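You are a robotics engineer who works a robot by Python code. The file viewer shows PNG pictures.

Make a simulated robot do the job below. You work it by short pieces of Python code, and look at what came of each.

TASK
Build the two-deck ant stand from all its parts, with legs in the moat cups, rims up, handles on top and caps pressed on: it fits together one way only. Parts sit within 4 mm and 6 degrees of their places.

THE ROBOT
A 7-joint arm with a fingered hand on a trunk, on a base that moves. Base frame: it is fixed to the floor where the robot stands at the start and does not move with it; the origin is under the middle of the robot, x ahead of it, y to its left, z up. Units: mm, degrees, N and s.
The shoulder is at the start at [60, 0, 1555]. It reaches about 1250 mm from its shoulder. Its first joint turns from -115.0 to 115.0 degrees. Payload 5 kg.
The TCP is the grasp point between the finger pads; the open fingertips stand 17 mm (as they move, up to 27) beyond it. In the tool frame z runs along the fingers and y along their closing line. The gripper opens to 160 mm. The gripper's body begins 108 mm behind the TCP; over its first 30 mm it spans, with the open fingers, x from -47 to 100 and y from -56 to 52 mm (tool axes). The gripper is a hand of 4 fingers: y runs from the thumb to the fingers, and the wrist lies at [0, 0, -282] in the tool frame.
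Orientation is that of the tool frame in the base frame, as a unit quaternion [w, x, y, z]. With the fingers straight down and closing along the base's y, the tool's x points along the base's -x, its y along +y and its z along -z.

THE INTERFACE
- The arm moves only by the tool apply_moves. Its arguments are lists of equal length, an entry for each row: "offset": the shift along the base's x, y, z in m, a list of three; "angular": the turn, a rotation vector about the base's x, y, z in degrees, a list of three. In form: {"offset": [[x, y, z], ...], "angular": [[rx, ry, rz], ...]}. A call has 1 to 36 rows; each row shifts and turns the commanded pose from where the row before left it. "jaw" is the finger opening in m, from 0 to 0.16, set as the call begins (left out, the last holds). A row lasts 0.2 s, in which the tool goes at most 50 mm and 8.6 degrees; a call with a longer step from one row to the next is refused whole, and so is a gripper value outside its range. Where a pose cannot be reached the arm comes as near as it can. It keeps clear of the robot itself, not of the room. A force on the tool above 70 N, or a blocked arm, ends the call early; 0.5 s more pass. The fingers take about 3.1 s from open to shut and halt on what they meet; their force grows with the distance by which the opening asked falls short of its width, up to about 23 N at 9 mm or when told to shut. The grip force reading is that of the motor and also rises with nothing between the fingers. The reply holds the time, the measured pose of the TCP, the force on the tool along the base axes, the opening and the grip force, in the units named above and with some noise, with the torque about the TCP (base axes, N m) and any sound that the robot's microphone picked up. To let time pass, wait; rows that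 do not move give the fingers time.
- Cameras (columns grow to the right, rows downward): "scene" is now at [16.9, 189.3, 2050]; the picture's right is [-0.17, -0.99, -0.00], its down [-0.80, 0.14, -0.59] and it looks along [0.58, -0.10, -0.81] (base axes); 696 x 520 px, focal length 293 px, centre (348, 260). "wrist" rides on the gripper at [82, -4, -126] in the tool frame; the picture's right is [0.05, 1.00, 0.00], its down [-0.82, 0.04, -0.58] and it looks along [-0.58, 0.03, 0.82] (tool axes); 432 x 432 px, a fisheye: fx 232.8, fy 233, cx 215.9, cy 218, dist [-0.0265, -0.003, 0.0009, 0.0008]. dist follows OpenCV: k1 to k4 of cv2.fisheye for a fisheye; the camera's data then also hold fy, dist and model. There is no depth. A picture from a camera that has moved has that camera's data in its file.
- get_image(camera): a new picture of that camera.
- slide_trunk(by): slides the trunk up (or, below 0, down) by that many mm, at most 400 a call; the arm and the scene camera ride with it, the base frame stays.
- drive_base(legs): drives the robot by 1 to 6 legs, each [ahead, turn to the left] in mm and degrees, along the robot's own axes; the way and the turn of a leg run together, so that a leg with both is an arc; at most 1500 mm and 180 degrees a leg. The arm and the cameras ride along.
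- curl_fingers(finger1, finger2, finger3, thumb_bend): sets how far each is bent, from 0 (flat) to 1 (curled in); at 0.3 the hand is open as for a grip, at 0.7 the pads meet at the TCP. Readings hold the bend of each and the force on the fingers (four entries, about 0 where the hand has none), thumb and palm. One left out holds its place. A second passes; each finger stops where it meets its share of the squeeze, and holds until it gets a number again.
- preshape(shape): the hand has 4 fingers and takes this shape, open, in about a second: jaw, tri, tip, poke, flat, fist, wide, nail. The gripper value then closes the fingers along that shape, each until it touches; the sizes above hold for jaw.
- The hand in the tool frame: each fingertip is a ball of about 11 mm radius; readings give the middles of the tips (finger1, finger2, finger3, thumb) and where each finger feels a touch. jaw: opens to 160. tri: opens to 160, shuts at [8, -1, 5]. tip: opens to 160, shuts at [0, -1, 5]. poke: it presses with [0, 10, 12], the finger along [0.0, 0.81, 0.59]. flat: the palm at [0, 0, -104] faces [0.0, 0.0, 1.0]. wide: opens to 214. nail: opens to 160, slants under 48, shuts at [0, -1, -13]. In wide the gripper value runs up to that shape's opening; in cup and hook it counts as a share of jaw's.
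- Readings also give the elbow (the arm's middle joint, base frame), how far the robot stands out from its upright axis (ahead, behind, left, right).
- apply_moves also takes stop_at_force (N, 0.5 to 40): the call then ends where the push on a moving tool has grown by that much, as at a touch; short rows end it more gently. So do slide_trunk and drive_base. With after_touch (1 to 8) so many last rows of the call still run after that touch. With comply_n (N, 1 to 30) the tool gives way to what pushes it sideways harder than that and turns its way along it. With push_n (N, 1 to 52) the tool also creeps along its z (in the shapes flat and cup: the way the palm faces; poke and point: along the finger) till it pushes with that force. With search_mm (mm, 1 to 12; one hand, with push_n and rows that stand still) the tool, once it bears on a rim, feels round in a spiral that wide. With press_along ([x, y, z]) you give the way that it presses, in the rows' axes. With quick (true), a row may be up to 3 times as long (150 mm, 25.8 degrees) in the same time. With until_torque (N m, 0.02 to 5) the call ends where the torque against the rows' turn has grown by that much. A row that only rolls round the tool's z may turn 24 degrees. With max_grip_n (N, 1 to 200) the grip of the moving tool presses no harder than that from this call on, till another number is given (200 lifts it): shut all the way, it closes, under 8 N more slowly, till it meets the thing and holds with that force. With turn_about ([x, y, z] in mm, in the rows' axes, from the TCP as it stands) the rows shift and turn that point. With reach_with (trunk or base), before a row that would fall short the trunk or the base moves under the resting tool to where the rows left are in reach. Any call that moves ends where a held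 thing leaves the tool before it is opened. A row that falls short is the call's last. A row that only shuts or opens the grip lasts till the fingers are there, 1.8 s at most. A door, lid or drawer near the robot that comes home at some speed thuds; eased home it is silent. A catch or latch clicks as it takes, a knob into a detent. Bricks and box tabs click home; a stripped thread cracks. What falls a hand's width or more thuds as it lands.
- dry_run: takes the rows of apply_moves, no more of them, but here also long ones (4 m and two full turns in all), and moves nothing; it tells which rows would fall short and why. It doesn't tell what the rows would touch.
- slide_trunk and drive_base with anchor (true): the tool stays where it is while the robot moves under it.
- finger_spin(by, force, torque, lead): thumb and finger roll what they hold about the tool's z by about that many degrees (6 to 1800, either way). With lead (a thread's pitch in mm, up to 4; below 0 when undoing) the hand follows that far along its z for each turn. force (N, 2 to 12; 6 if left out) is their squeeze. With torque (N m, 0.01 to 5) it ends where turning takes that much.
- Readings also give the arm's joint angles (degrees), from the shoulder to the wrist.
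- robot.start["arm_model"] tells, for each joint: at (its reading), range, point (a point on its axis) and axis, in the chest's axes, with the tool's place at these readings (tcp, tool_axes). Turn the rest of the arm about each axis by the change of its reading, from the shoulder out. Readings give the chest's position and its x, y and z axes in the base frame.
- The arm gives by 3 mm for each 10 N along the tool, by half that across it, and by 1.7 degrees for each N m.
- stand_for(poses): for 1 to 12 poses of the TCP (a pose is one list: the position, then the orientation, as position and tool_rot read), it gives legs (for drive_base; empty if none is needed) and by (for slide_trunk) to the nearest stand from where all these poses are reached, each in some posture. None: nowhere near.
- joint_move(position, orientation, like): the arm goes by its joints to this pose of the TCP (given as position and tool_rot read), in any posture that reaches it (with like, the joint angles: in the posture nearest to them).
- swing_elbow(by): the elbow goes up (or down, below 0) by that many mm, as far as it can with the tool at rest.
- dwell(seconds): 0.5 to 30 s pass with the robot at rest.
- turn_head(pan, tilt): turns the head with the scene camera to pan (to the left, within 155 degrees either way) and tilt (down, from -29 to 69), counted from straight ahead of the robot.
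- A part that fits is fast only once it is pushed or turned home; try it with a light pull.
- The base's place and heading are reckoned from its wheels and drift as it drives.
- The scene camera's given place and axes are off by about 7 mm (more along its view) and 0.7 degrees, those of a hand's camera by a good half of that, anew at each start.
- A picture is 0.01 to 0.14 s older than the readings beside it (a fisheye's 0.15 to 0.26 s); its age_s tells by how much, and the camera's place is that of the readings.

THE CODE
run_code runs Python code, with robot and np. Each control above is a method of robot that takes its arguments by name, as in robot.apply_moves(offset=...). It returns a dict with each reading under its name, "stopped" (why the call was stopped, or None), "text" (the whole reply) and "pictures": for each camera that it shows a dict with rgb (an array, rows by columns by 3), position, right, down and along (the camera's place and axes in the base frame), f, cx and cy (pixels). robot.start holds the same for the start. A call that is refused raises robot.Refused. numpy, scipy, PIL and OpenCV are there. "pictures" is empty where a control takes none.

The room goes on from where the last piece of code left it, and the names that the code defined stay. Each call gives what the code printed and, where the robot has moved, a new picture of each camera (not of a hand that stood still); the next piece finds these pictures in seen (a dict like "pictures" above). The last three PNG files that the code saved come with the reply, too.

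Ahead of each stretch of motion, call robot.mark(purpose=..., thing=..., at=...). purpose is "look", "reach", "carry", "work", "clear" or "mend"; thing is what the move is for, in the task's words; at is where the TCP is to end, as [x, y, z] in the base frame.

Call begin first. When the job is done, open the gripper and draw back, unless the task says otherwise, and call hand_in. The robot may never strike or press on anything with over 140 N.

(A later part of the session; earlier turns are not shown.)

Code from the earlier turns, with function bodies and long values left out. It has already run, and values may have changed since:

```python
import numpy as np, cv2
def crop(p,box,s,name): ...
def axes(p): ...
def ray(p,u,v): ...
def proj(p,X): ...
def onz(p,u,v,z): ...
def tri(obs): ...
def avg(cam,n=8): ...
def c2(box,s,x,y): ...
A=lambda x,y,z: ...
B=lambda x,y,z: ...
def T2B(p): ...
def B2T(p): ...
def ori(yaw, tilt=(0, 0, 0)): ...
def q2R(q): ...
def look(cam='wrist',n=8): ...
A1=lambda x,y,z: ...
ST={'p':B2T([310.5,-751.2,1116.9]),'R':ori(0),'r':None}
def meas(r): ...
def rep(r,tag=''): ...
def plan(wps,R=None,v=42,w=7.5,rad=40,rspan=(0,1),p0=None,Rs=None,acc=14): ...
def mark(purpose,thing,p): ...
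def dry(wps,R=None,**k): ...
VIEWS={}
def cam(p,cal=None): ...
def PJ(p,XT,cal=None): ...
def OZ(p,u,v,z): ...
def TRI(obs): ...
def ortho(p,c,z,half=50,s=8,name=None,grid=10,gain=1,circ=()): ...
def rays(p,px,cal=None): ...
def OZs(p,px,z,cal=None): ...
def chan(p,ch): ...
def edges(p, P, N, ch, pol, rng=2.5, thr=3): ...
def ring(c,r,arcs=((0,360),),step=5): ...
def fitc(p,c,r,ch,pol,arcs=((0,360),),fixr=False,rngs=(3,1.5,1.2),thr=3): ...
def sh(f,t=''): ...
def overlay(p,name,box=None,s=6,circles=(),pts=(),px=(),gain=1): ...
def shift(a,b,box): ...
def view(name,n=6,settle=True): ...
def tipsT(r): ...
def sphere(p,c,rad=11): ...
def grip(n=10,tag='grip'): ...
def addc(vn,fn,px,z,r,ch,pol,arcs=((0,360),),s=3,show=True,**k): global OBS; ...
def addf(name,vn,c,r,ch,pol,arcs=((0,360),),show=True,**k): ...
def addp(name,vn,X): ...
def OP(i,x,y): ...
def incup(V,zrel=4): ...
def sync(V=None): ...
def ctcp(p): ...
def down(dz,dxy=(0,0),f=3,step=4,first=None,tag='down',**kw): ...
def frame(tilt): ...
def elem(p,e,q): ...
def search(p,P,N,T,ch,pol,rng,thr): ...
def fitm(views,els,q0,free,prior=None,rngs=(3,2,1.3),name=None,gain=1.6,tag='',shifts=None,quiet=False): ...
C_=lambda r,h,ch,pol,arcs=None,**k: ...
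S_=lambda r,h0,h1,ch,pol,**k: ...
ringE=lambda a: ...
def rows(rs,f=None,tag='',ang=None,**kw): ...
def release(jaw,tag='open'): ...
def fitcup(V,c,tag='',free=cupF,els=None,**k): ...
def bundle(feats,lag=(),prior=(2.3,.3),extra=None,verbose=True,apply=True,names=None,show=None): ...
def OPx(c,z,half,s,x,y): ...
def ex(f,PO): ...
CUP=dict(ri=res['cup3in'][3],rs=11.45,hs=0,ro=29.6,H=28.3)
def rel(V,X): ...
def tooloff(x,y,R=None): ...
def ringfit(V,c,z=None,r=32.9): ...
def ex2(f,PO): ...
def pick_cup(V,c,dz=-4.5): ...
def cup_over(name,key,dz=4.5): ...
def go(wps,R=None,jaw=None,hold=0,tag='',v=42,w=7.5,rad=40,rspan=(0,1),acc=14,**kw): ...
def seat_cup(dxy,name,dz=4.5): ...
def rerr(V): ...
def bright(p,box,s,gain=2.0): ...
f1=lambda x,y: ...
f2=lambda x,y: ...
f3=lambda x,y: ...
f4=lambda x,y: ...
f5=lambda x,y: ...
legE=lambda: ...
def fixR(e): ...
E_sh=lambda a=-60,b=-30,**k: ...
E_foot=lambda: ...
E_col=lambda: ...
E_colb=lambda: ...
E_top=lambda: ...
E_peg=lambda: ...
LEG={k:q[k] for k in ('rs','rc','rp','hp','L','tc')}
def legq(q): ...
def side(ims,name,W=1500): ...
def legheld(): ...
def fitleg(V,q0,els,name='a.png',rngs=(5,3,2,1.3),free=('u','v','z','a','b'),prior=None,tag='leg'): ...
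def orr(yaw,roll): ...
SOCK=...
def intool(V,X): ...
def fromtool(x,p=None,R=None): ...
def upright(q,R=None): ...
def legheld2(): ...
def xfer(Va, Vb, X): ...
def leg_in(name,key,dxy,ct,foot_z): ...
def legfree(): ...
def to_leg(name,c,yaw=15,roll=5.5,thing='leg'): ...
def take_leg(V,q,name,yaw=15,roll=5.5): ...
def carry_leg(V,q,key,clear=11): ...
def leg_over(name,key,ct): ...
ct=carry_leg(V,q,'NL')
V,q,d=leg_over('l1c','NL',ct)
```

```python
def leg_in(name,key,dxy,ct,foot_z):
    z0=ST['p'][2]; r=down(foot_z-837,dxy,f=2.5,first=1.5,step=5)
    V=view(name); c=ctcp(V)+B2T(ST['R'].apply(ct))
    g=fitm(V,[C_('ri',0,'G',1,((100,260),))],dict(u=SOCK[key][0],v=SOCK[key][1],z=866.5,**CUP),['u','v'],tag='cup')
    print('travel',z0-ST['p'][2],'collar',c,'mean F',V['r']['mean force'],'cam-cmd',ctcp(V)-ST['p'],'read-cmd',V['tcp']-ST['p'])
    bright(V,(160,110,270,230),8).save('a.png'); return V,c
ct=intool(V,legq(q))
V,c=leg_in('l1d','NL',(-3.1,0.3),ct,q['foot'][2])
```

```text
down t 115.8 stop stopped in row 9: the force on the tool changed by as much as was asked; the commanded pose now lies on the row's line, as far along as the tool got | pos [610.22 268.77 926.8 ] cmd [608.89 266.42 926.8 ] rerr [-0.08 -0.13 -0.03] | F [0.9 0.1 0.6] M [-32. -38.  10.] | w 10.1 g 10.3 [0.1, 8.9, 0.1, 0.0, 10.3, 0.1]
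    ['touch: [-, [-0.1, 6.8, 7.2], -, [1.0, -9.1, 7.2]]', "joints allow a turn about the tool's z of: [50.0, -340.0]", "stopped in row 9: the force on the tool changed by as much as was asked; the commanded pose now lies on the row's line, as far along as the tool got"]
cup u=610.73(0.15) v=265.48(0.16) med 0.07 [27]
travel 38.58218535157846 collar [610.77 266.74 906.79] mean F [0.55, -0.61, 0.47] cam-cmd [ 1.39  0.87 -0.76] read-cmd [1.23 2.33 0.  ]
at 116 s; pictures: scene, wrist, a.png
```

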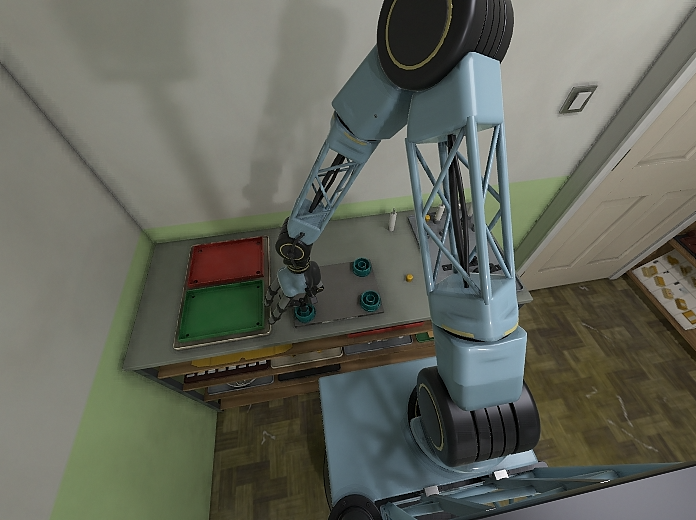

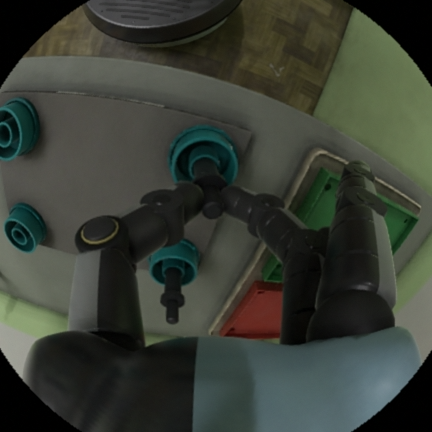

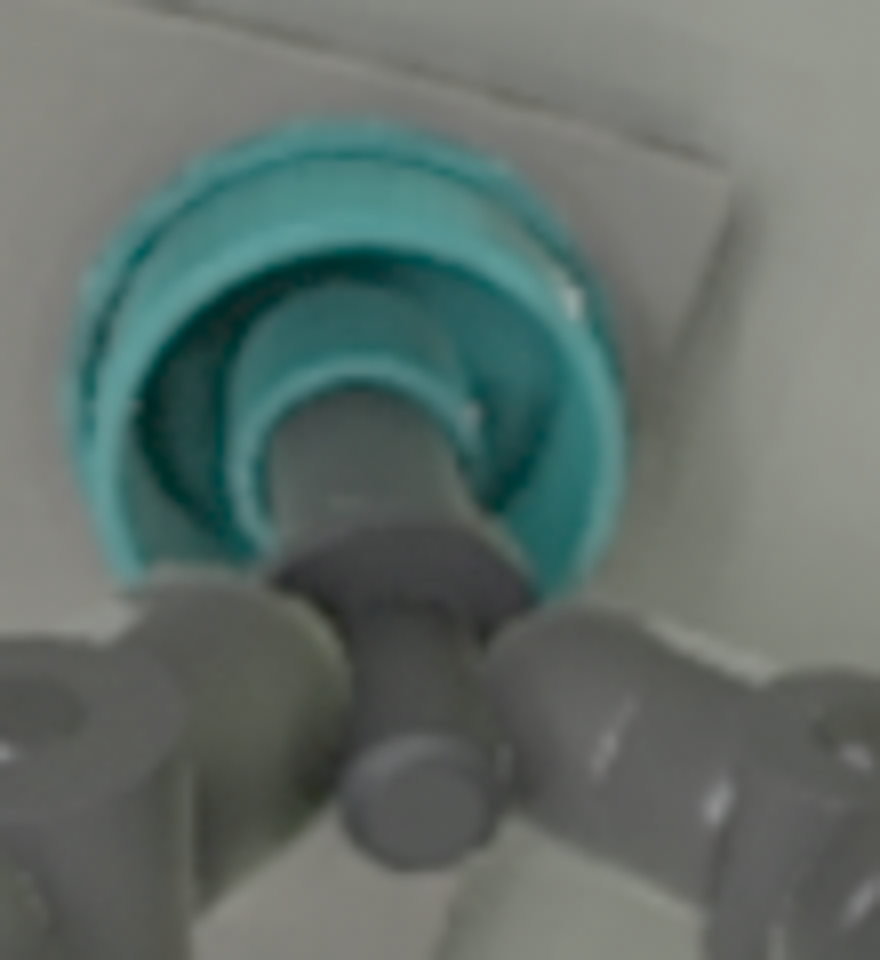

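```python
ST['p']=ST['p']+[1.0,1.2,0]
def to_leg(name,c,yaw=15,roll=5.5,thing='leg'):
    mark('clear',thing,ST['p']+[0,0,45]); release(30)
    R=orr(yaw,roll); pre=np.array(c)+[0,0,64]
    mark('reach','leg',np.array(c)+[0,0,19])
    go([ST['p']+[0,0,66],pre+[0,0,45],pre],R=R,rad=28,rspan=(.15,.8),acc=11)
    V=view(name)
    q=fitleg(V,dict(u=c[0],v=c[1],z=c[2]),legfree(),prior={'z':.6,'a':.8,'b':.8},rngs=(5,3,2,1.3))
    print('cam-cmd',ctcp(V)-ST['p'],'read-cmd',V['tcp']-ST['p'],rerr(V)); return V,q
V,q=to_leg('l2a',(871.2,-383.5,892))
```

```text
open t 118.0 stop None | pos [610.   268.83 926.6 ] cmd [609.89 267.62 926.8 ] rerr [ 0.03 -0.1  -0.03] | F [-0.39  0.83  0.  ] M [-27. -16. -20.] | w 30.7 g 0.0 [0.1, 0.0, 0.0, 0.0, 0.1, 0.0]
    ['mean force: [0.05, 0.15, 0.45]', "joints allow a turn about the tool's z of: [50.0, -340.0]"]
 t 123.1 stop None | pos [ 872.74 -384.81  957.5 ] cmd [ 871.2 -383.5  956. ] rerr [-0.    0.02 -0.13] | F [0.17 0.14 0.1 ] M [-10.  -2.  20.] | w 30.6 g 0.1 [0.1, 0.1, 0.1, 0.0, 0.1, 0.0]
    ["joints allow a turn about the tool's z of: [110.0, -250.0]"]
leg u=872.39(0.35) v=-383.26(0.21) z=892.12(0.64) a=-0.05(0.55) b=-0.15(0.41) med 0.16 [21, 14, 8, 11]
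cam-cmd [ 2.76 -1.9   1.25] read-cmd [ 1.56 -1.41  1.7 ] [ 0.08 -0.29 -0.16]
at 124 s; pictures: scene, wrist, a.png
```

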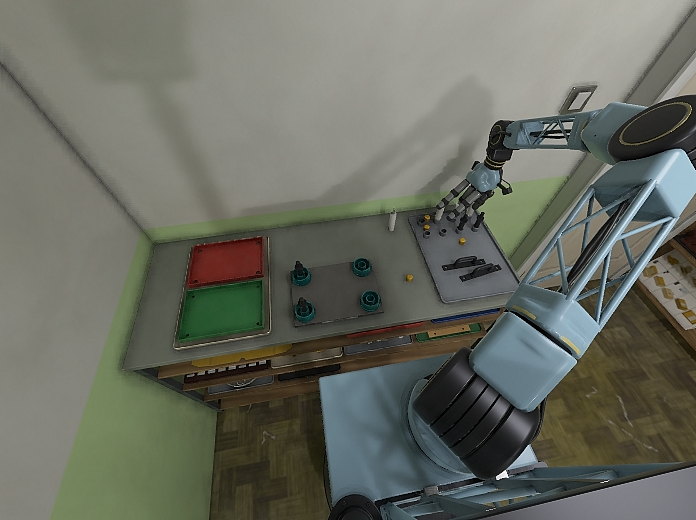

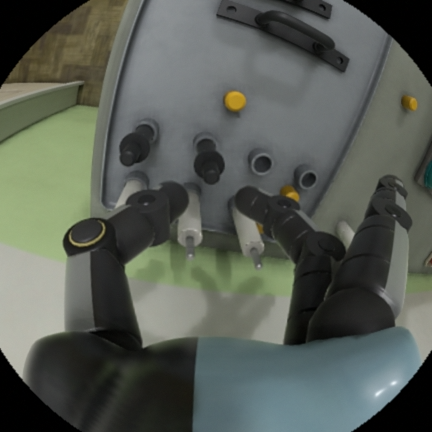

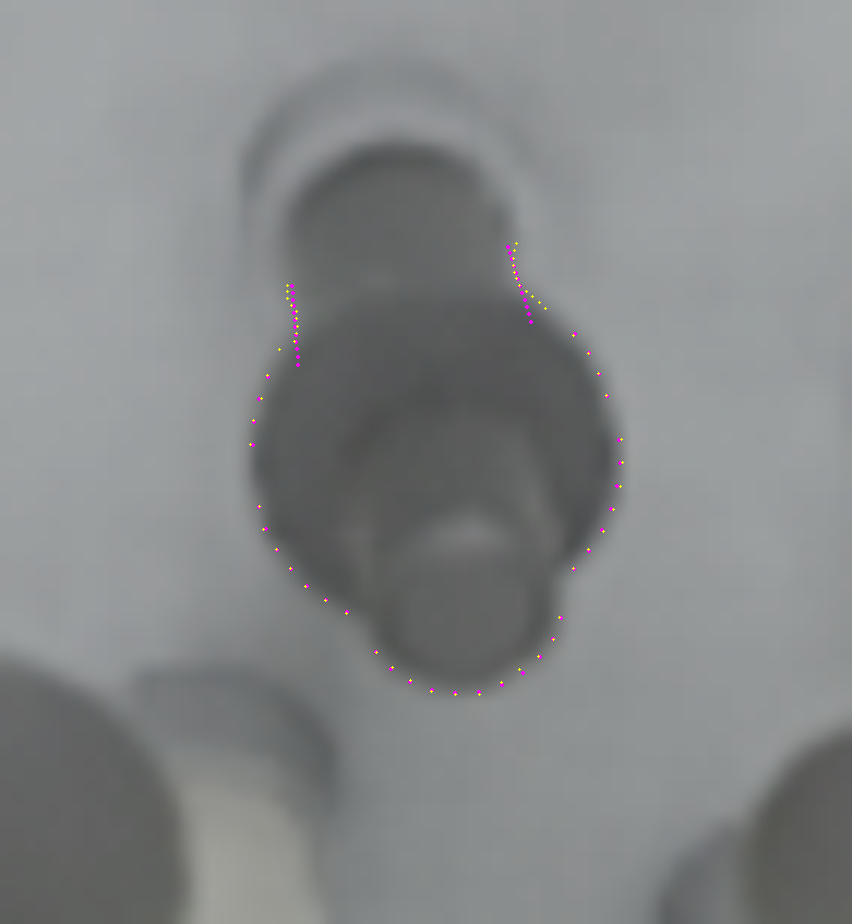

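```python
def carry_leg(V,q,key,clear=12):
    c=legq(q); ct=intool(V,c); ft=intool(V,c-[0,0,LEG['L']]); tgt=SOCK[key]+[0,0,clear]-B2T(ST['R'].apply(ft))
    tgt=tgt-np.clip(0.5*((ctcp(V)+V['tcp'])/2-ST['p']),-1.5,1.5)
    mark('carry','leg',tgt-[0,0,clear+25])
    go([ST['p']+[0,0,90],tgt+[0,0,48],tgt],rad=28,acc=11)
    return ct
V,q=take_leg(V,q,'l2b')
if 7<V['r']['width']<14 and V['r']['grasp_force']>6:
    ct=carry_leg(V,q,'FR')
    V,q,d=leg_over('l2c','FR',ct)
```

```text
down t 124.8 stop None | pos [ 869.95 -382.47  911.3 ] cmd [ 869.36 -380.44  910.29] rerr [ 0.28  0.31 -0.01] | F [0.2  0.46 0.7 ] M [ -4.  20. -30.] | w 30.6 g 0.1 [0.0, 0.0, 0.0, 0.1, 0.0, 0.1]
    ["joints allow a turn about the tool's z of: [110.0, -250.0]"]
grip t 126.5 stop None | pos [ 869.74 -382.41  911.5 ] cmd [ 869.36 -380.44  910.29] rerr [ 0.17  0.29 -0.01] | F [-0.41  0.01  0.  ] M [ 0.  0. 30.] | w 10.1 g 10.4 [0.0, 9.0, 0.0, 0.0, 9.2, 0.0]
    ['mean force: [-0.04, -0.01, 0.12]', 'touch: [-, [-0.5, 6.1, 9.2], -, [-0.7, -10.0, 7.6]]', "joints allow a turn about the tool's z of: [110.0, -250.0]"]
    tips [[29.7, 113.7, -6.1], [0.3, 13.0, 5.9], [-30.2, 113.7, -6.1], [-0.7, -19.5, 3.5]]
leg u=872.12(0.37) v=-383.53(0.22) z=891.38(0.80) a=1.13(1.18) b=0.19(0.55) med 0.18 [24, 6, 11, 7]
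tool rel [-1.69 -3.68 19.08] [[29.5, 101.7, 1.7], [0.3, 13.0, 5.9], [-30.9, 104.9, -0.1], [-0.7, -19.5, 3.5]] [None, [-0.3, 5.9, 9.5], None, [-0.8, -10.2, 5.4]]
 t 130.9 stop None | pos [750.56  47.36 966.7 ] cmd [749.94  47.47 965.94] rerr [ 0.11  0.52 -0.23] | F [ 0.54  0.33 -0.1 ] M [-17. -14.  50.] | w 10.1 g 10.0 [0.1, 8.7, 0.0, 0.0, 9.2, 0.0]
    ['touch: [-, [-0.6, 5.2, 6.6], -, [-0.7, -10.4, 6.3]]', "joints allow a turn about the tool's z of: [80.0, -310.0]"]
leg u=753.64(0.52) v=47.34(0.33) z=946.92(0.93) a=2.18(0.35) b=-0.46(0.29) med 0.34 [23, 11, 6, 11, 7]
cup u=751.85(0.18) v=46.83(0.18) med 0.19 [37, 7]
foot [751.03  47.89 878.47] shift [ 0.82 -1.06] prior shift [ 1.27 -2.69] cam-cmd [1.28 1.27 0.06] read-cmd [ 0.74 -0.18  0.86] [ 0.19  0.33 -0.08]
at 131 s; pictures: scene, wrist, a.png
```

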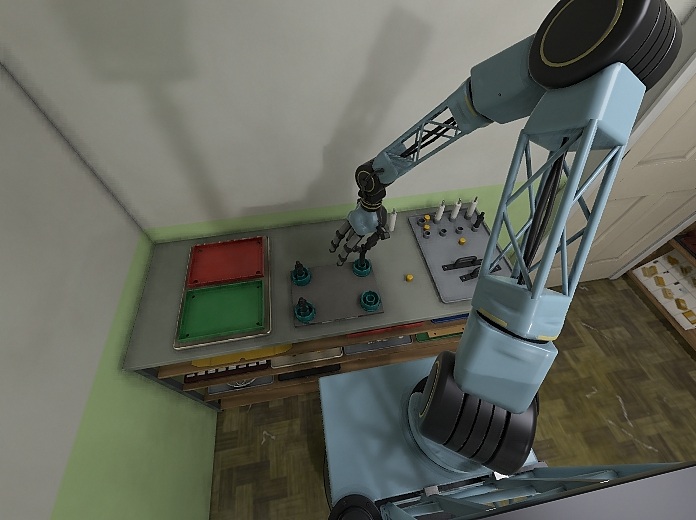

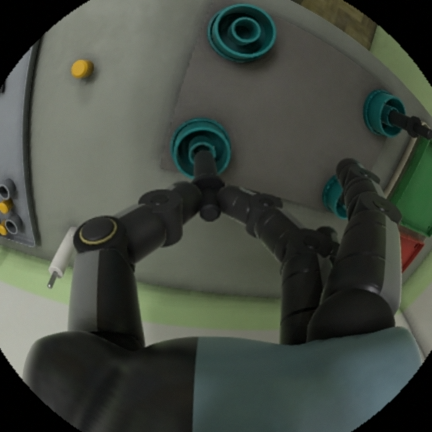

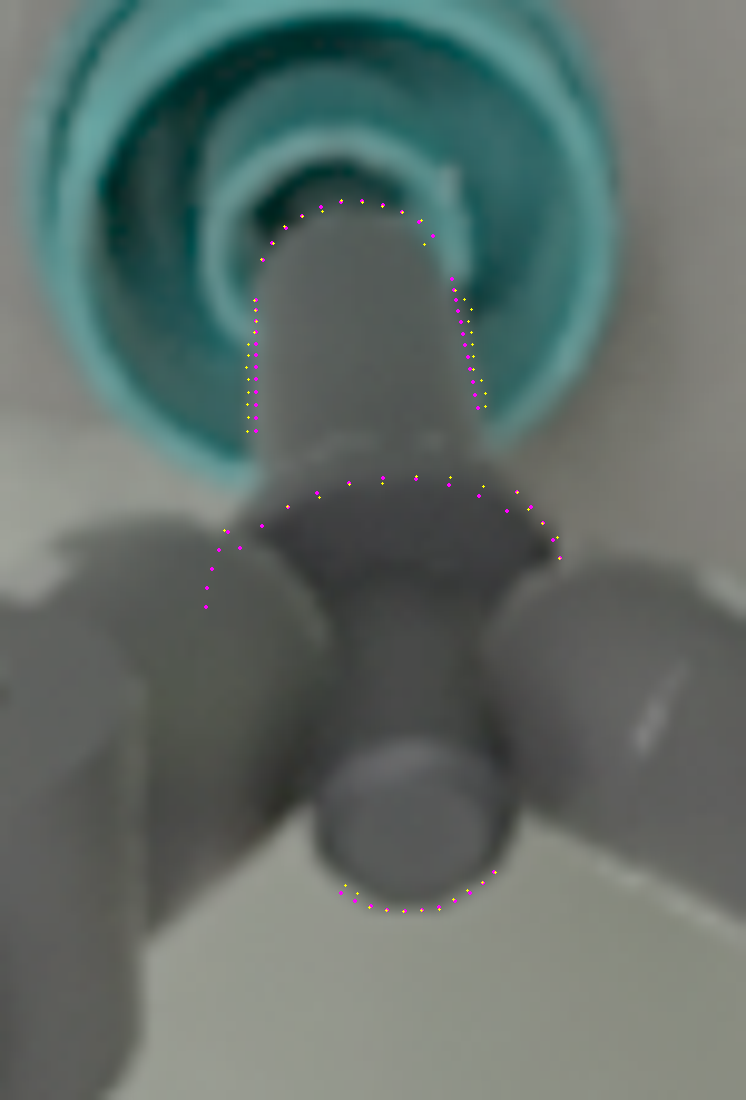

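```python
ct=intool(V,legq(q))
V,c=leg_in('l2d','FR',(0.5,-1.2),ct,q['foot'][2])
```

```text
down t 134.0 stop stopped in row 9: the force on the tool changed by as much as was asked; the commanded pose now lies on the row's line, as far along as the tool got | pos [751.25  47.01 926.6 ] cmd [750.44  46.27 926.6 ] rerr [ 0.14  0.4  -0.  ] | F [-0.67  0.26  1.9 ] M [-4. 20. 20.] | w 10.2 g 9.9 [0.0, 9.4, 0.0, 0.1, 10.6, 0.1]
    ['touch: [-, [-0.8, 6.6, 7.8], -, [-1.2, -9.4, 6.0]]', "joints allow a turn about the tool's z of: [80.0, -310.0]", "stopped in row 9: the force on the tool changed by as much as was asked; the commanded pose now lies on the row's line, as far along as the tool got"]
cup u=751.50(0.16) v=46.41(0.18) med 0.07 [27]
travel 39.34090438734188 collar [754.03  45.7  907.51] mean F [-0.04, -0.06, 1.55] cam-cmd [ 1.17  0.83 -0.01] read-cmd [0.81 0.74 0.  ]
at 134 s; pictures: scene, wrist, a.png
```

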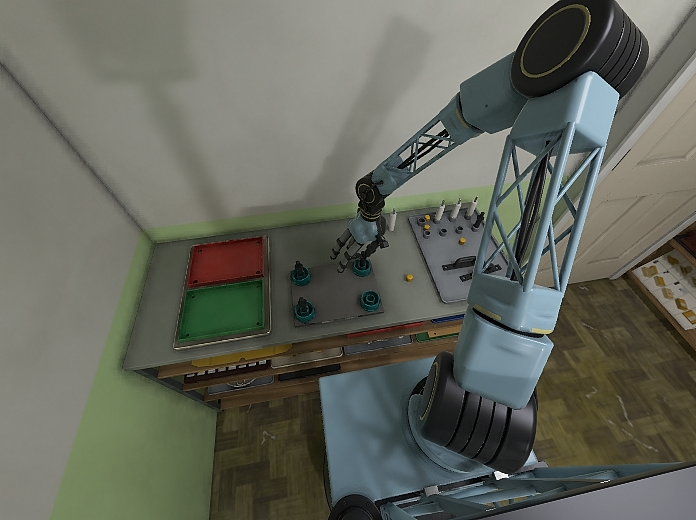

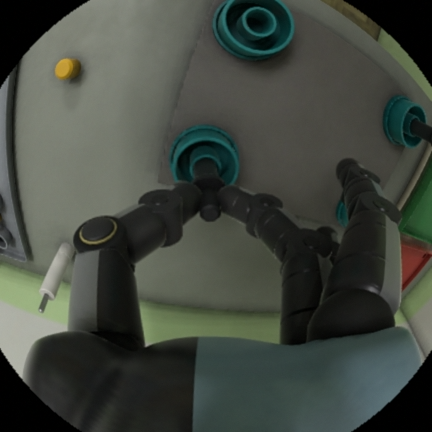

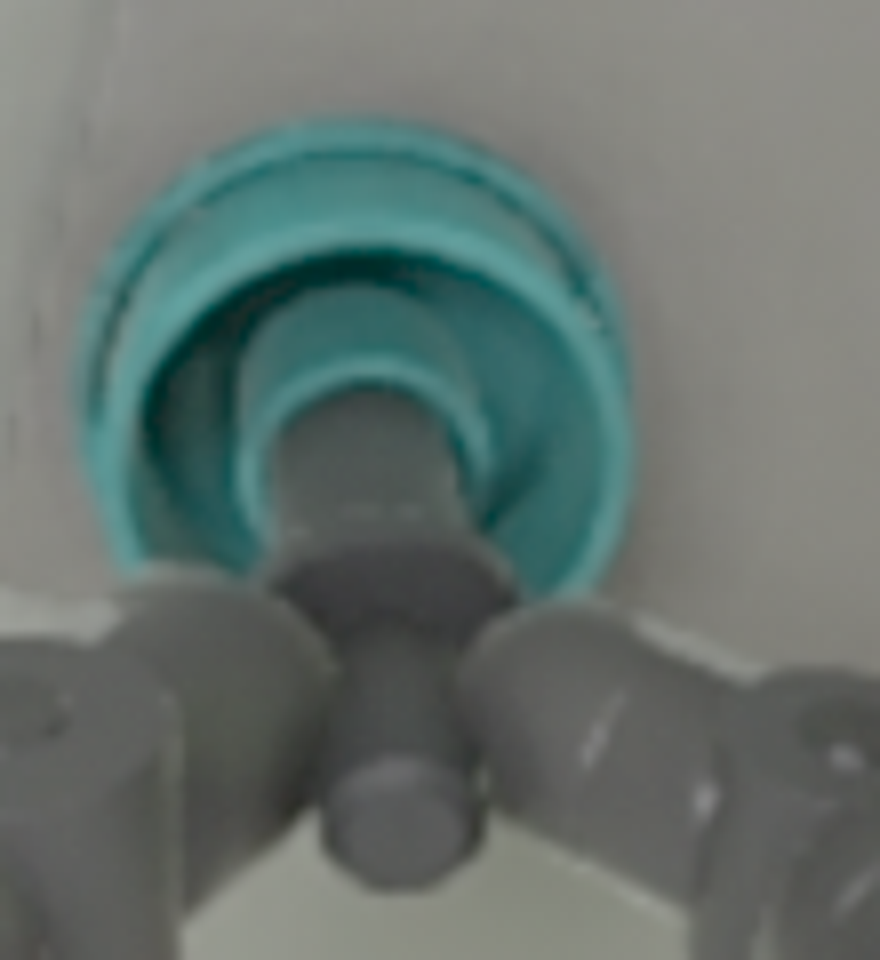

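```python
fixR([0.1,0.25,0]); ST['p']=ST['p']+[0.7,0.3,0]
def take_leg(V,q,name):
    R=ST['R']
    tgt=rel(V,legq(q)+q['ax']*14)-B2T(R.apply([0,-1.5,5.3]))
    go([tgt],v=25,acc=9,tag='down',hold=1)
    r=grip(10)
    V=view(name); t=ctcp(V); c=t+B2T(ST['R'].apply([0,-1.5,5.3]))-[0,0,14]
    q=fitleg(V,dict(u=c[0],v=c[1],z=c[2]),[E_sh(-46,-30)]+legheld()[2:]+[C_('rc',0,'L',1,((135,225),),step=10,thr=1.5)],prior={'z':.8,'a':1.5,'b':2},rngs=(3,2,1.3))
    print('tool rel',intool(V,legq(q)),V['r']['fingertips'])
    return V,q
V,q=to_leg('l3a',(871.5,-453,892))
```

```text
open t 136.2 stop None | pos [751.25  47.01 926.2 ] cmd [751.14  46.57 926.6 ] rerr [ 0.04  0.15 -0.  ] | F [0.57 0.64 0.1 ] M [  2. -10. -10.] | w 30.5 g 0.1 [0.1, 0.1, 0.0, 0.0, 0.0, 0.1]
    ['mean force: [-0.06, -0.02, 0.69]', "joints allow a turn about the tool's z of: [80.0, -310.0]"]
 t 140.3 stop None | pos [ 870.7  -453.47  956.7 ] cmd [ 871.5 -453.   956. ] rerr [-0.17  0.2  -0.01] | F [0.17 0.14 0.3 ] M [-22.   5. -30.] | w 30.0 g 0.1 [0.1, 0.1, 0.0, 0.0, 0.0, 0.0]
    ["joints allow a turn about the tool's z of: [120.0, -250.0]"]
leg u=872.43(0.35) v=-452.89(0.20) z=892.02(0.58) a=-0.17(0.63) b=-0.08(0.40) med 0.18 [21, 14, 8, 11]
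cam-cmd [ 0.63 -1.08 -0.55] read-cmd [-0.9  -0.49  0.9 ] [-0.17 -0.04 -0.07]
at 141 s; pictures: scene, wrist, a.png
```

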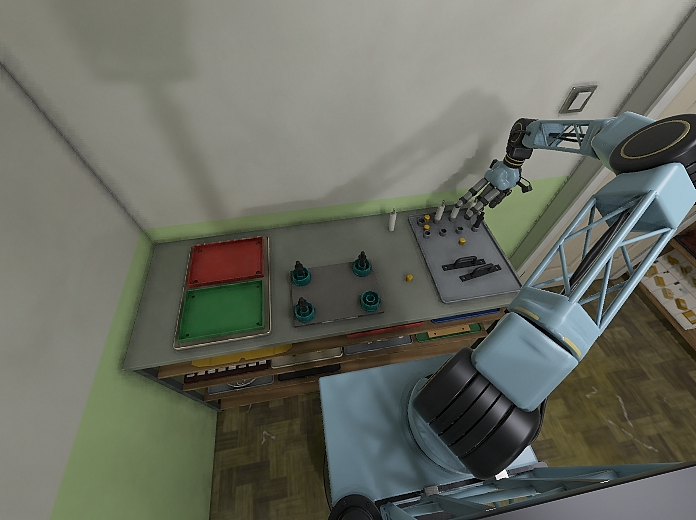

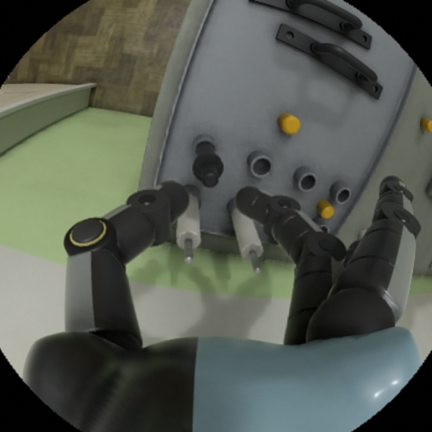

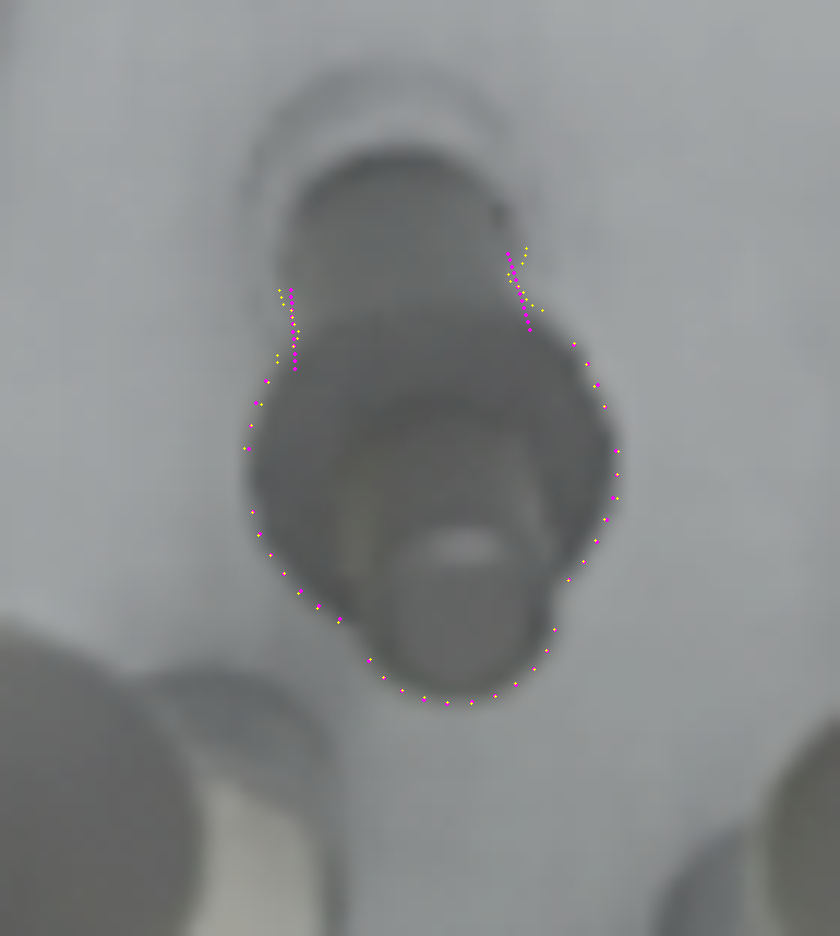

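```python
V,q=take_leg(V,q,'l3b')
if 7<V['r']['width']<14 and V['r']['grasp_force']>6:
    ct=carry_leg(V,q,'NR')
    V,q,d=leg_over('l3c','NR',ct)
```

```text
down t 142.4 stop None | pos [ 870.83 -452.21  911.7 ] cmd [ 871.51 -450.88  911.99] rerr [-0.25  0.07 -0.01] | F [0.59 0.13 1.1 ] M [ -1. -41.   0.] | w 30.0 g 0.1 [0.0, 0.0, 0.1, 0.0, 0.1, 0.0]
    ["joints allow a turn about the tool's z of: [120.0, -250.0]"]
grip t 144.1 stop None | pos [ 870.9  -452.09  911.5 ] cmd [ 871.51 -450.88  911.99] rerr [-0.17  0.2  -0.01] | F [ 1.12 -0.87  0.2 ] M [20.  4.  0.] | w 9.9 g 10.4 [0.1, 8.8, 0.1, 0.0, 8.9, 0.0]
    ['mean force: [-0.11, -0.02, 0.22]', 'touch: [-, [0.1, 7.4, 5.7], -, [1.1, -8.1, 4.4]]', "joints allow a turn about the tool's z of: [120.0, -250.0]"]
    tips [[30.4, 113.4, -4.9], [-0.3, 14.4, 5.3], [-29.4, 110.3, -2.2], [-0.5, -17.8, 4.1]]
leg u=871.54(0.41) v=-452.10(0.24) z=892.64(0.79) a=1.43(1.34) b=0.14(0.54) med 0.24 [17, 7, 11, 6]
tool rel [-0.6  -2.12 19.33] [[30.4, 101.1, 2.3], [-0.3, 14.4, 5.3], [-30.2, 103.6, 1.2], [-0.5, -17.8, 4.1]]
 t 149.1 stop None | pos [610.54  47.55 966.3 ] cmd [612.06  45.68 966.52] rerr [-0.17  0.2   0.11] | F [-0.25  0.66 -0.9 ] M [ 34. -13.  30.] | w 9.7 g 10.1 [0.0, 8.8, 0.1, 0.0, 8.8, 0.0]
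    ['touch: [-, [-0.6, 6.3, 5.3], -, [0.6, -8.6, 5.9]]', "joints allow a turn about the tool's z of: [70.0, -320.0]"]
leg u=612.18(0.41) v=45.34(0.22) z=945.12(0.63) a=2.83(0.49) b=1.05(0.26) med 0.54 [23, 8, 6, 11, 5]
cup u=612.34(0.16) v=44.65(0.16) med 0.13 [37, 7]
foot [608.8   44.08 876.71] shift [3.54 0.57] prior shift [3.6  0.92] cam-cmd [-0.51 -0.33 -1.86] read-cmd [-1.23  1.93 -0.12] [-0.17  0.03  0.01]
at 150 s; pictures: scene, wrist, a.png
```

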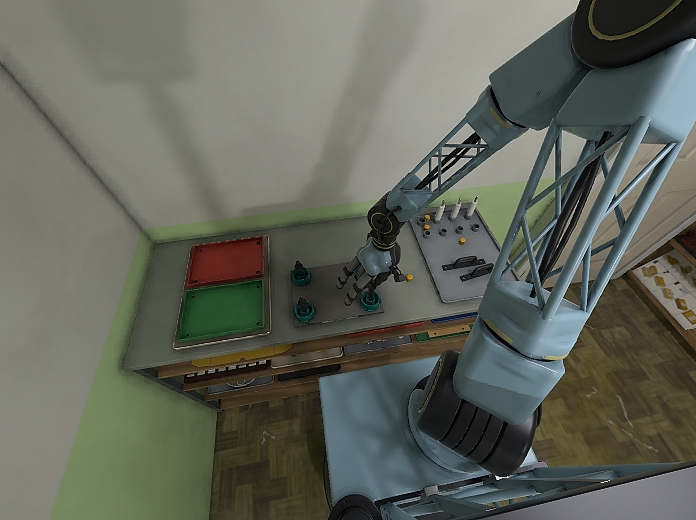

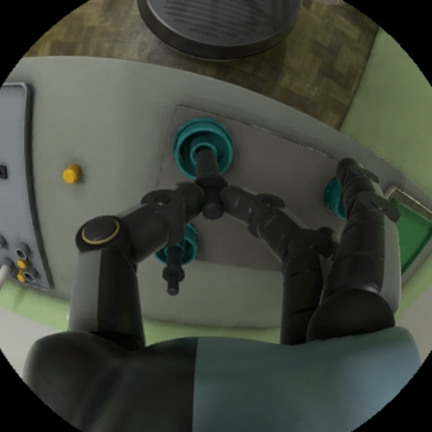

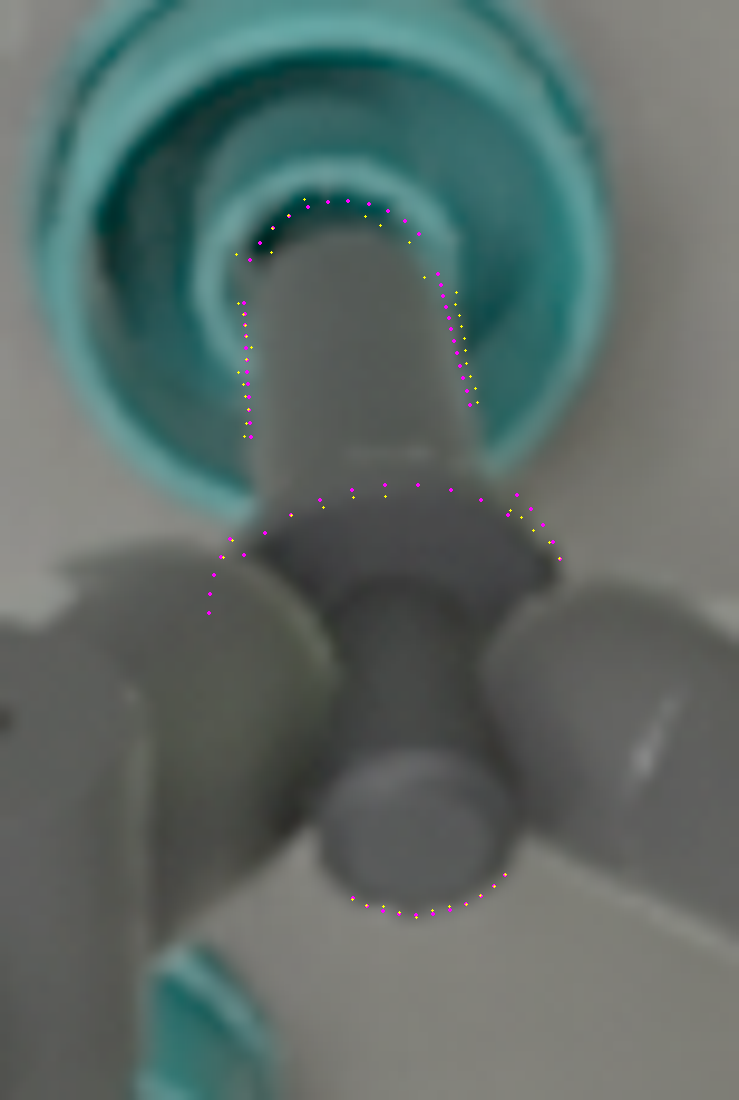

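```python
def legheld3():
    return [S_('rs',-66,-36,'teal',1,w=.6),C_('rs',lambda q:-q['L']+.7,'R',-1,((140,220),),step=8,w=1.5)]+legheld2()[2:]+[C_('rc',0,'L',1,((135,225),),step=10,thr=1.5)]
for vn,key in (('l0c','FL'),('l1c','NL'),('l2c','FR'),('l3c','NR')):
    V=VIEWS[vn]; c=ctcp(V)+B2T(V['cmd'][1].apply({'l0c':[1.66,-2.67,17.2],'l1c':[-.3,-2.5,19.2],'l2c':[-1.7,-3.7,19.1],'l3c':[-.6,-2.1,19.3]}[vn]))
    q=fitleg(V,dict(u=c[0],v=c[1],z=c[2]),legheld3(),prior={'z':.6},name='a.png' if vn=='l3c' else None,rngs=(3,2,1.3)); print(vn,q['foot'])
```

```text
leg u=754.52(0.39) v=265.95(0.21) z=946.85(0.66) a=0.33(0.25) b=0.61(0.24) med 0.23 [23, 11, 7, 11, 8]
l0c [754.12 265.22 878.35]
leg u=616.02(0.35) v=267.20(0.22) z=943.03(0.59) a=0.62(0.23) b=0.60(0.26) med 0.30 [21, 11, 7, 11, 9]
l1c [615.28 266.49 874.53]
leg u=753.77(0.50) v=47.41(0.33) z=946.89(0.91) a=1.69(0.29) b=-0.52(0.29) med 0.25 [23, 11, 6, 11, 7]
l2c [751.75  48.03 878.41]
leg u=612.69(0.37) v=45.57(0.24) z=945.28(0.58) a=0.94(0.25) b=0.01(0.29) med 0.32 [24, 11, 6, 11, 6]
l3c [611.57  45.56 876.78]
at 150 s; pictures: a.png
```

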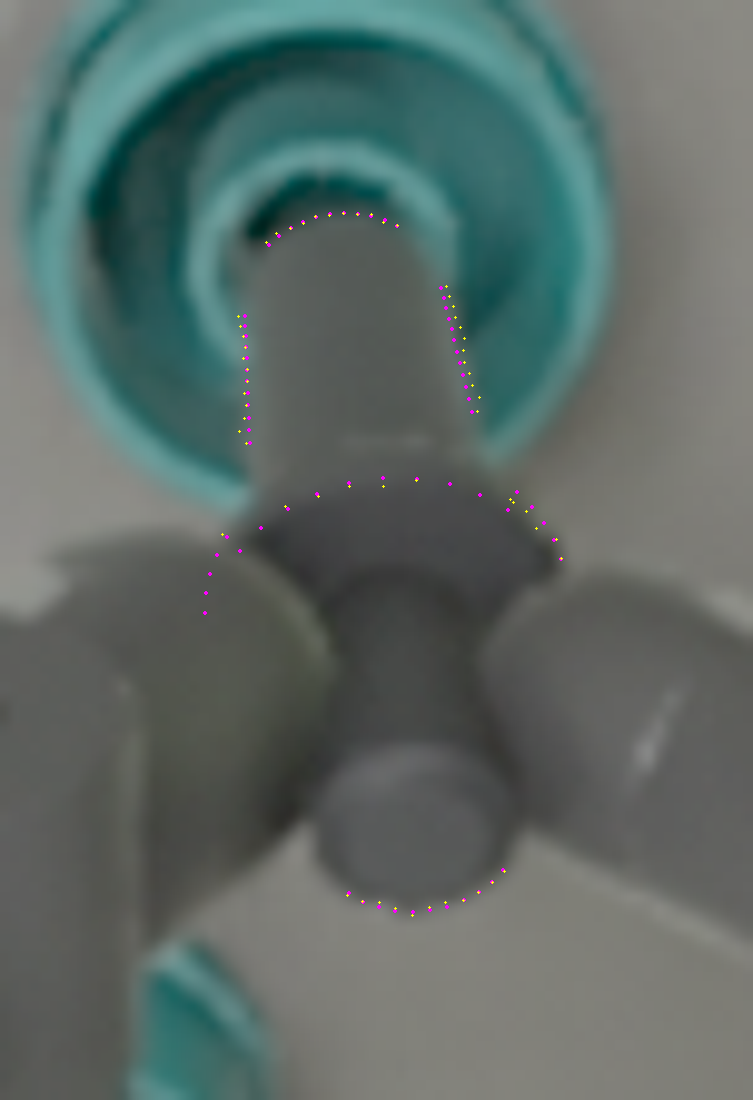

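```python
ct=intool(V,legq(q))
V,c=leg_in('l3d','NR',(0.6,-0.9),ct,q['foot'][2])
i1=ortho(VIEWS['l0c'],(780,500),848,(230,150),2.6,gain=1.4,grid=20); i2=ortho(VIEWS['l1c'],(780,500),848,(230,150),2.6,gain=1.4,grid=20)
side([i1,i2],'b.png')
```

```text
down t 152.2 stop stopped in row 9: the force on the tool changed by as much as was asked; the commanded pose now lies on the row's line, as far along as the tool got | pos [612.48  43.06 928.  ] cmd [612.66  44.78 928.  ] rerr [0.   0.   0.09] | F [0.15 0.24 1.5 ] M [74. 37. 40.] | w 9.8 g 9.7 [0.1, 11.5, 0.0, 0.1, 9.2, 0.1]
    ['touch: [-, [0.2, 7.8, 8.0], -, [0.1, -8.6, 5.5]]', "joints allow a turn about the tool's z of: [80.0, -320.0]", "stopped in row 9: the force on the tool changed by as much as was asked; the commanded pose now lies on the row's line, as far along as the tool got"]
cup u=611.37(0.15) v=45.19(0.17) med 0.06 [27]
travel 38.52465506785143 collar [613.07  44.98 907.96] mean F [-0.22, 0.92, 2.02] cam-cmd [-0.73 -0.03 -0.65] read-cmd [-0.18 -1.71  0.  ]
at 153 s; pictures: scene, wrist, a.png, b.png
```

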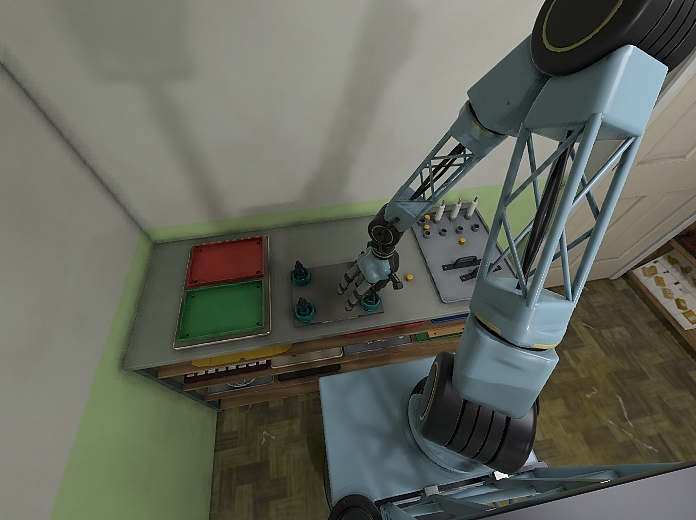

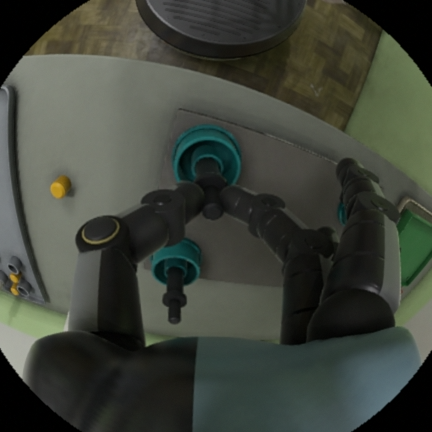

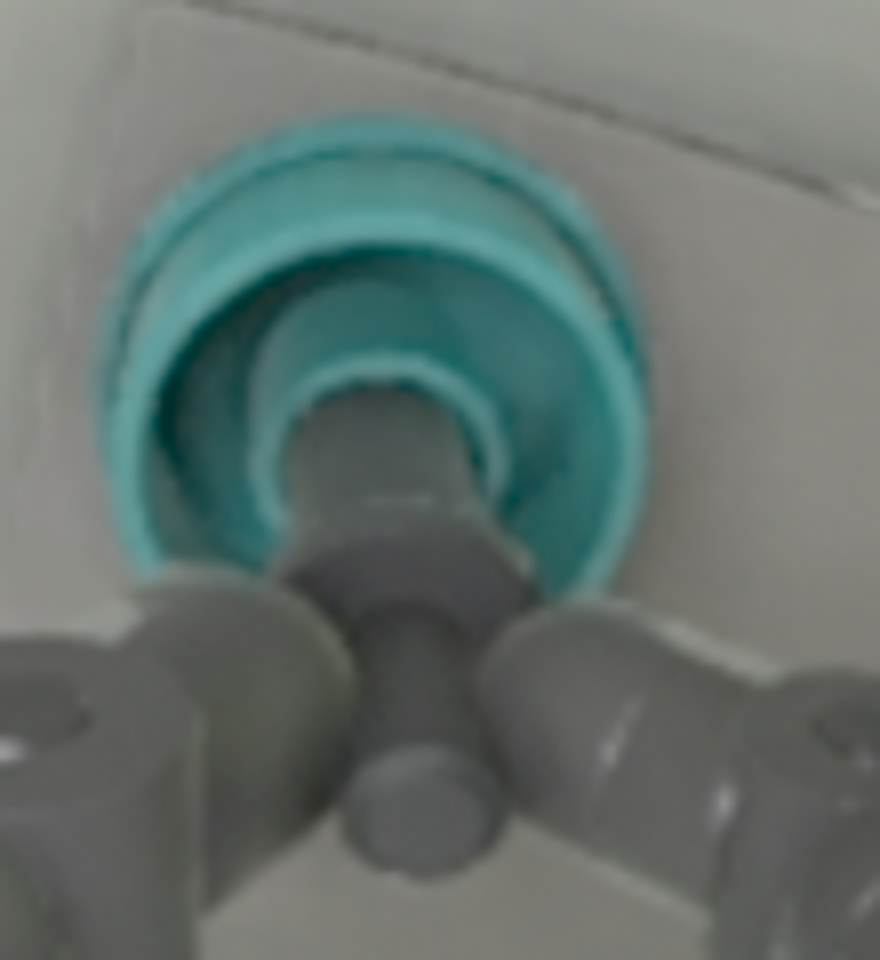

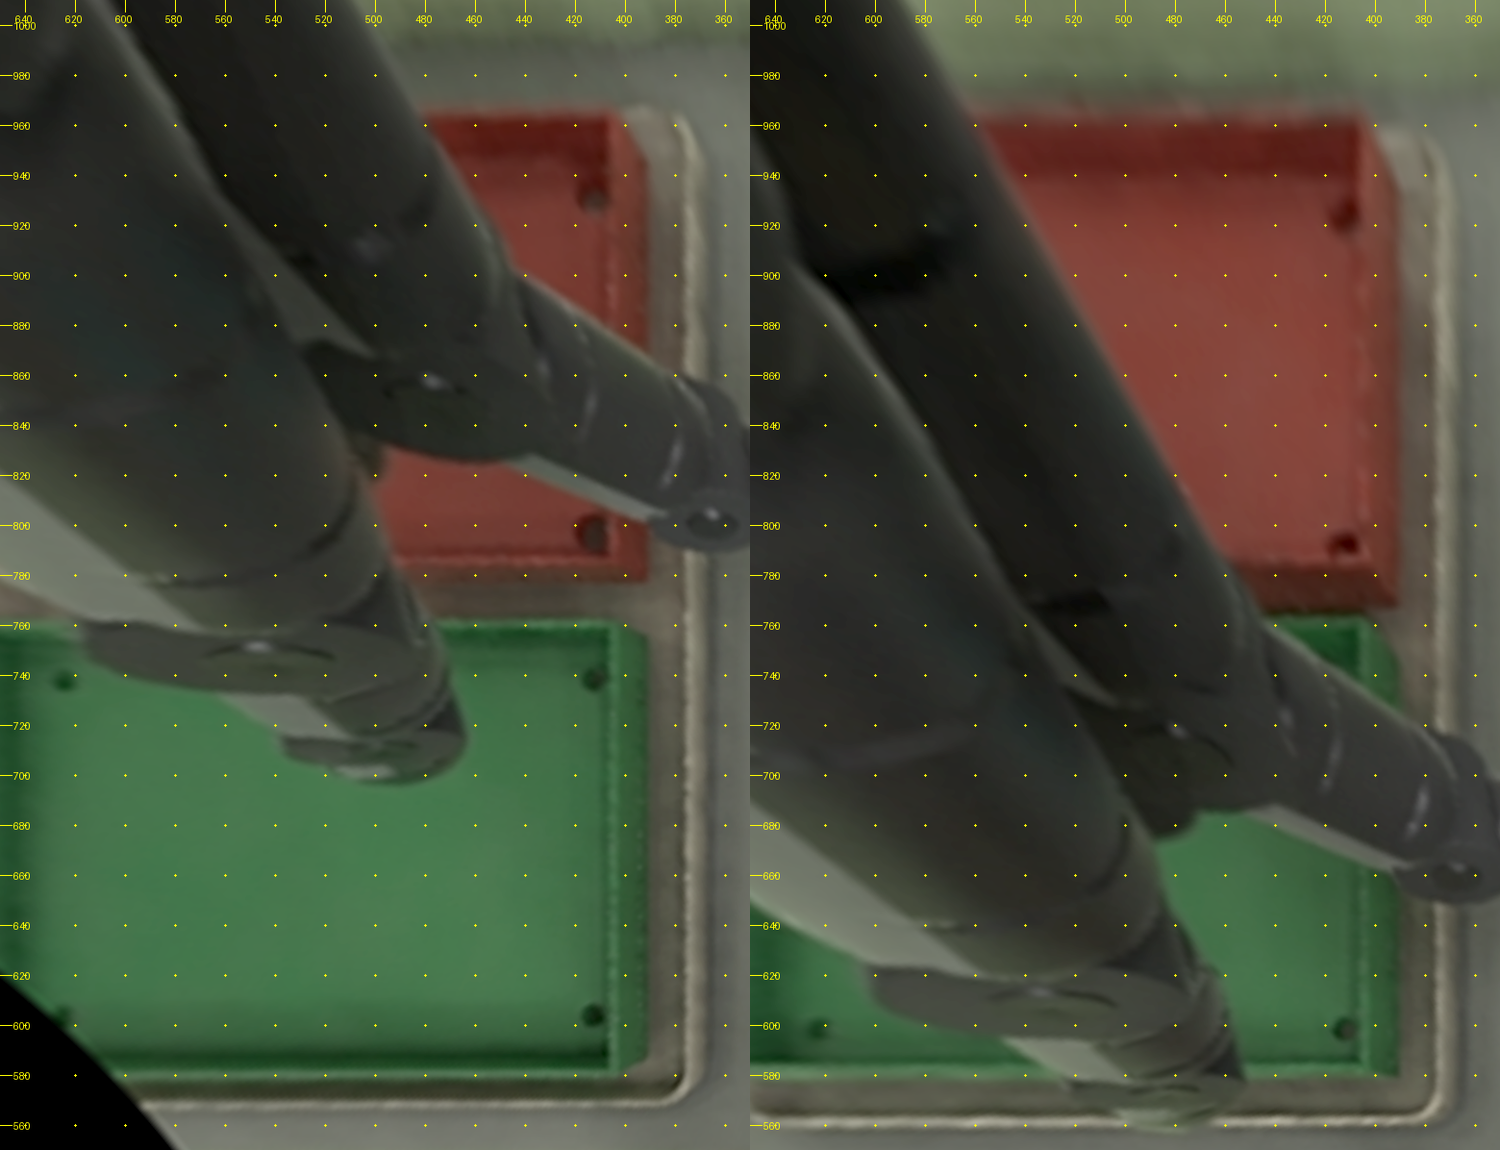

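```python
mark('clear','leg',ST['p']+[0,0,60]); release(30)
mark('reach','lower deck',[875,535,845])
go([ST['p']+[0,0,70],[662,128,1020]],R=ori(58),rad=35,rspan=(.3,1),w=8)
r=robot.preshape(shape='wide'); print(r['fingertips'],r['width'],r['joint angles'])
V=view('pegs'); print(V['r']['fingertips'],ctcp(V)-ST['p'],V['tcp']-ST['p'],rerr(V)); bright(V,(0,0,432,432),3,1.3).save('a.png')
```

```text
open t 154.3 stop None | pos [612.62  42.89 927.5 ] cmd [612.66  44.78 928.  ] rerr [-0.    0.01 -0.02] | F [ 0.39  0.09 -0.1 ] M [ 5. 22.  0.] | w 30.1 g 0.0 [0.0, 0.1, 0.0, 0.0, 0.1, 0.1]
    ['mean force: [0.14, 0.08, 0.88]', "joints allow a turn about the tool's z of: [80.0, -320.0]"]
 t 157.1 stop None | pos [ 661.79  129.33 1018.2 ] cmd [ 662.  128. 1020.] rerr [0.   0.   0.19] | F [-0.44 -0.31  0.5 ] M [ 19. -37. -10.] | w 30.2 g 0.1 [0.1, 0.0, 0.0, 0.1, 0.0, 0.1]
    ["joints allow a turn about the tool's z of: [110.0, -290.0]"]
[[29.7, 116.6, -8.8], [-0.1, 113.9, -8.2], [-30.2, 119.0, -12.1], [-0.3, -114.0, -10.7]] 170.3 [35.1, 34.0, 60.8, 131.4, 132.4, -41.1, 92.4]
[[30.0, 116.6, -10.6], [-0.3, 117.8, -10.4], [-30.2, 119.0, -12.1], [0.0, -118.8, -16.7]] [-1.01  0.03 -0.65] [-0.16  1.14 -1.9 ] [ 0.21  0.03 -0.07]
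at 159 s; pictures: scene, wrist, a.png
```

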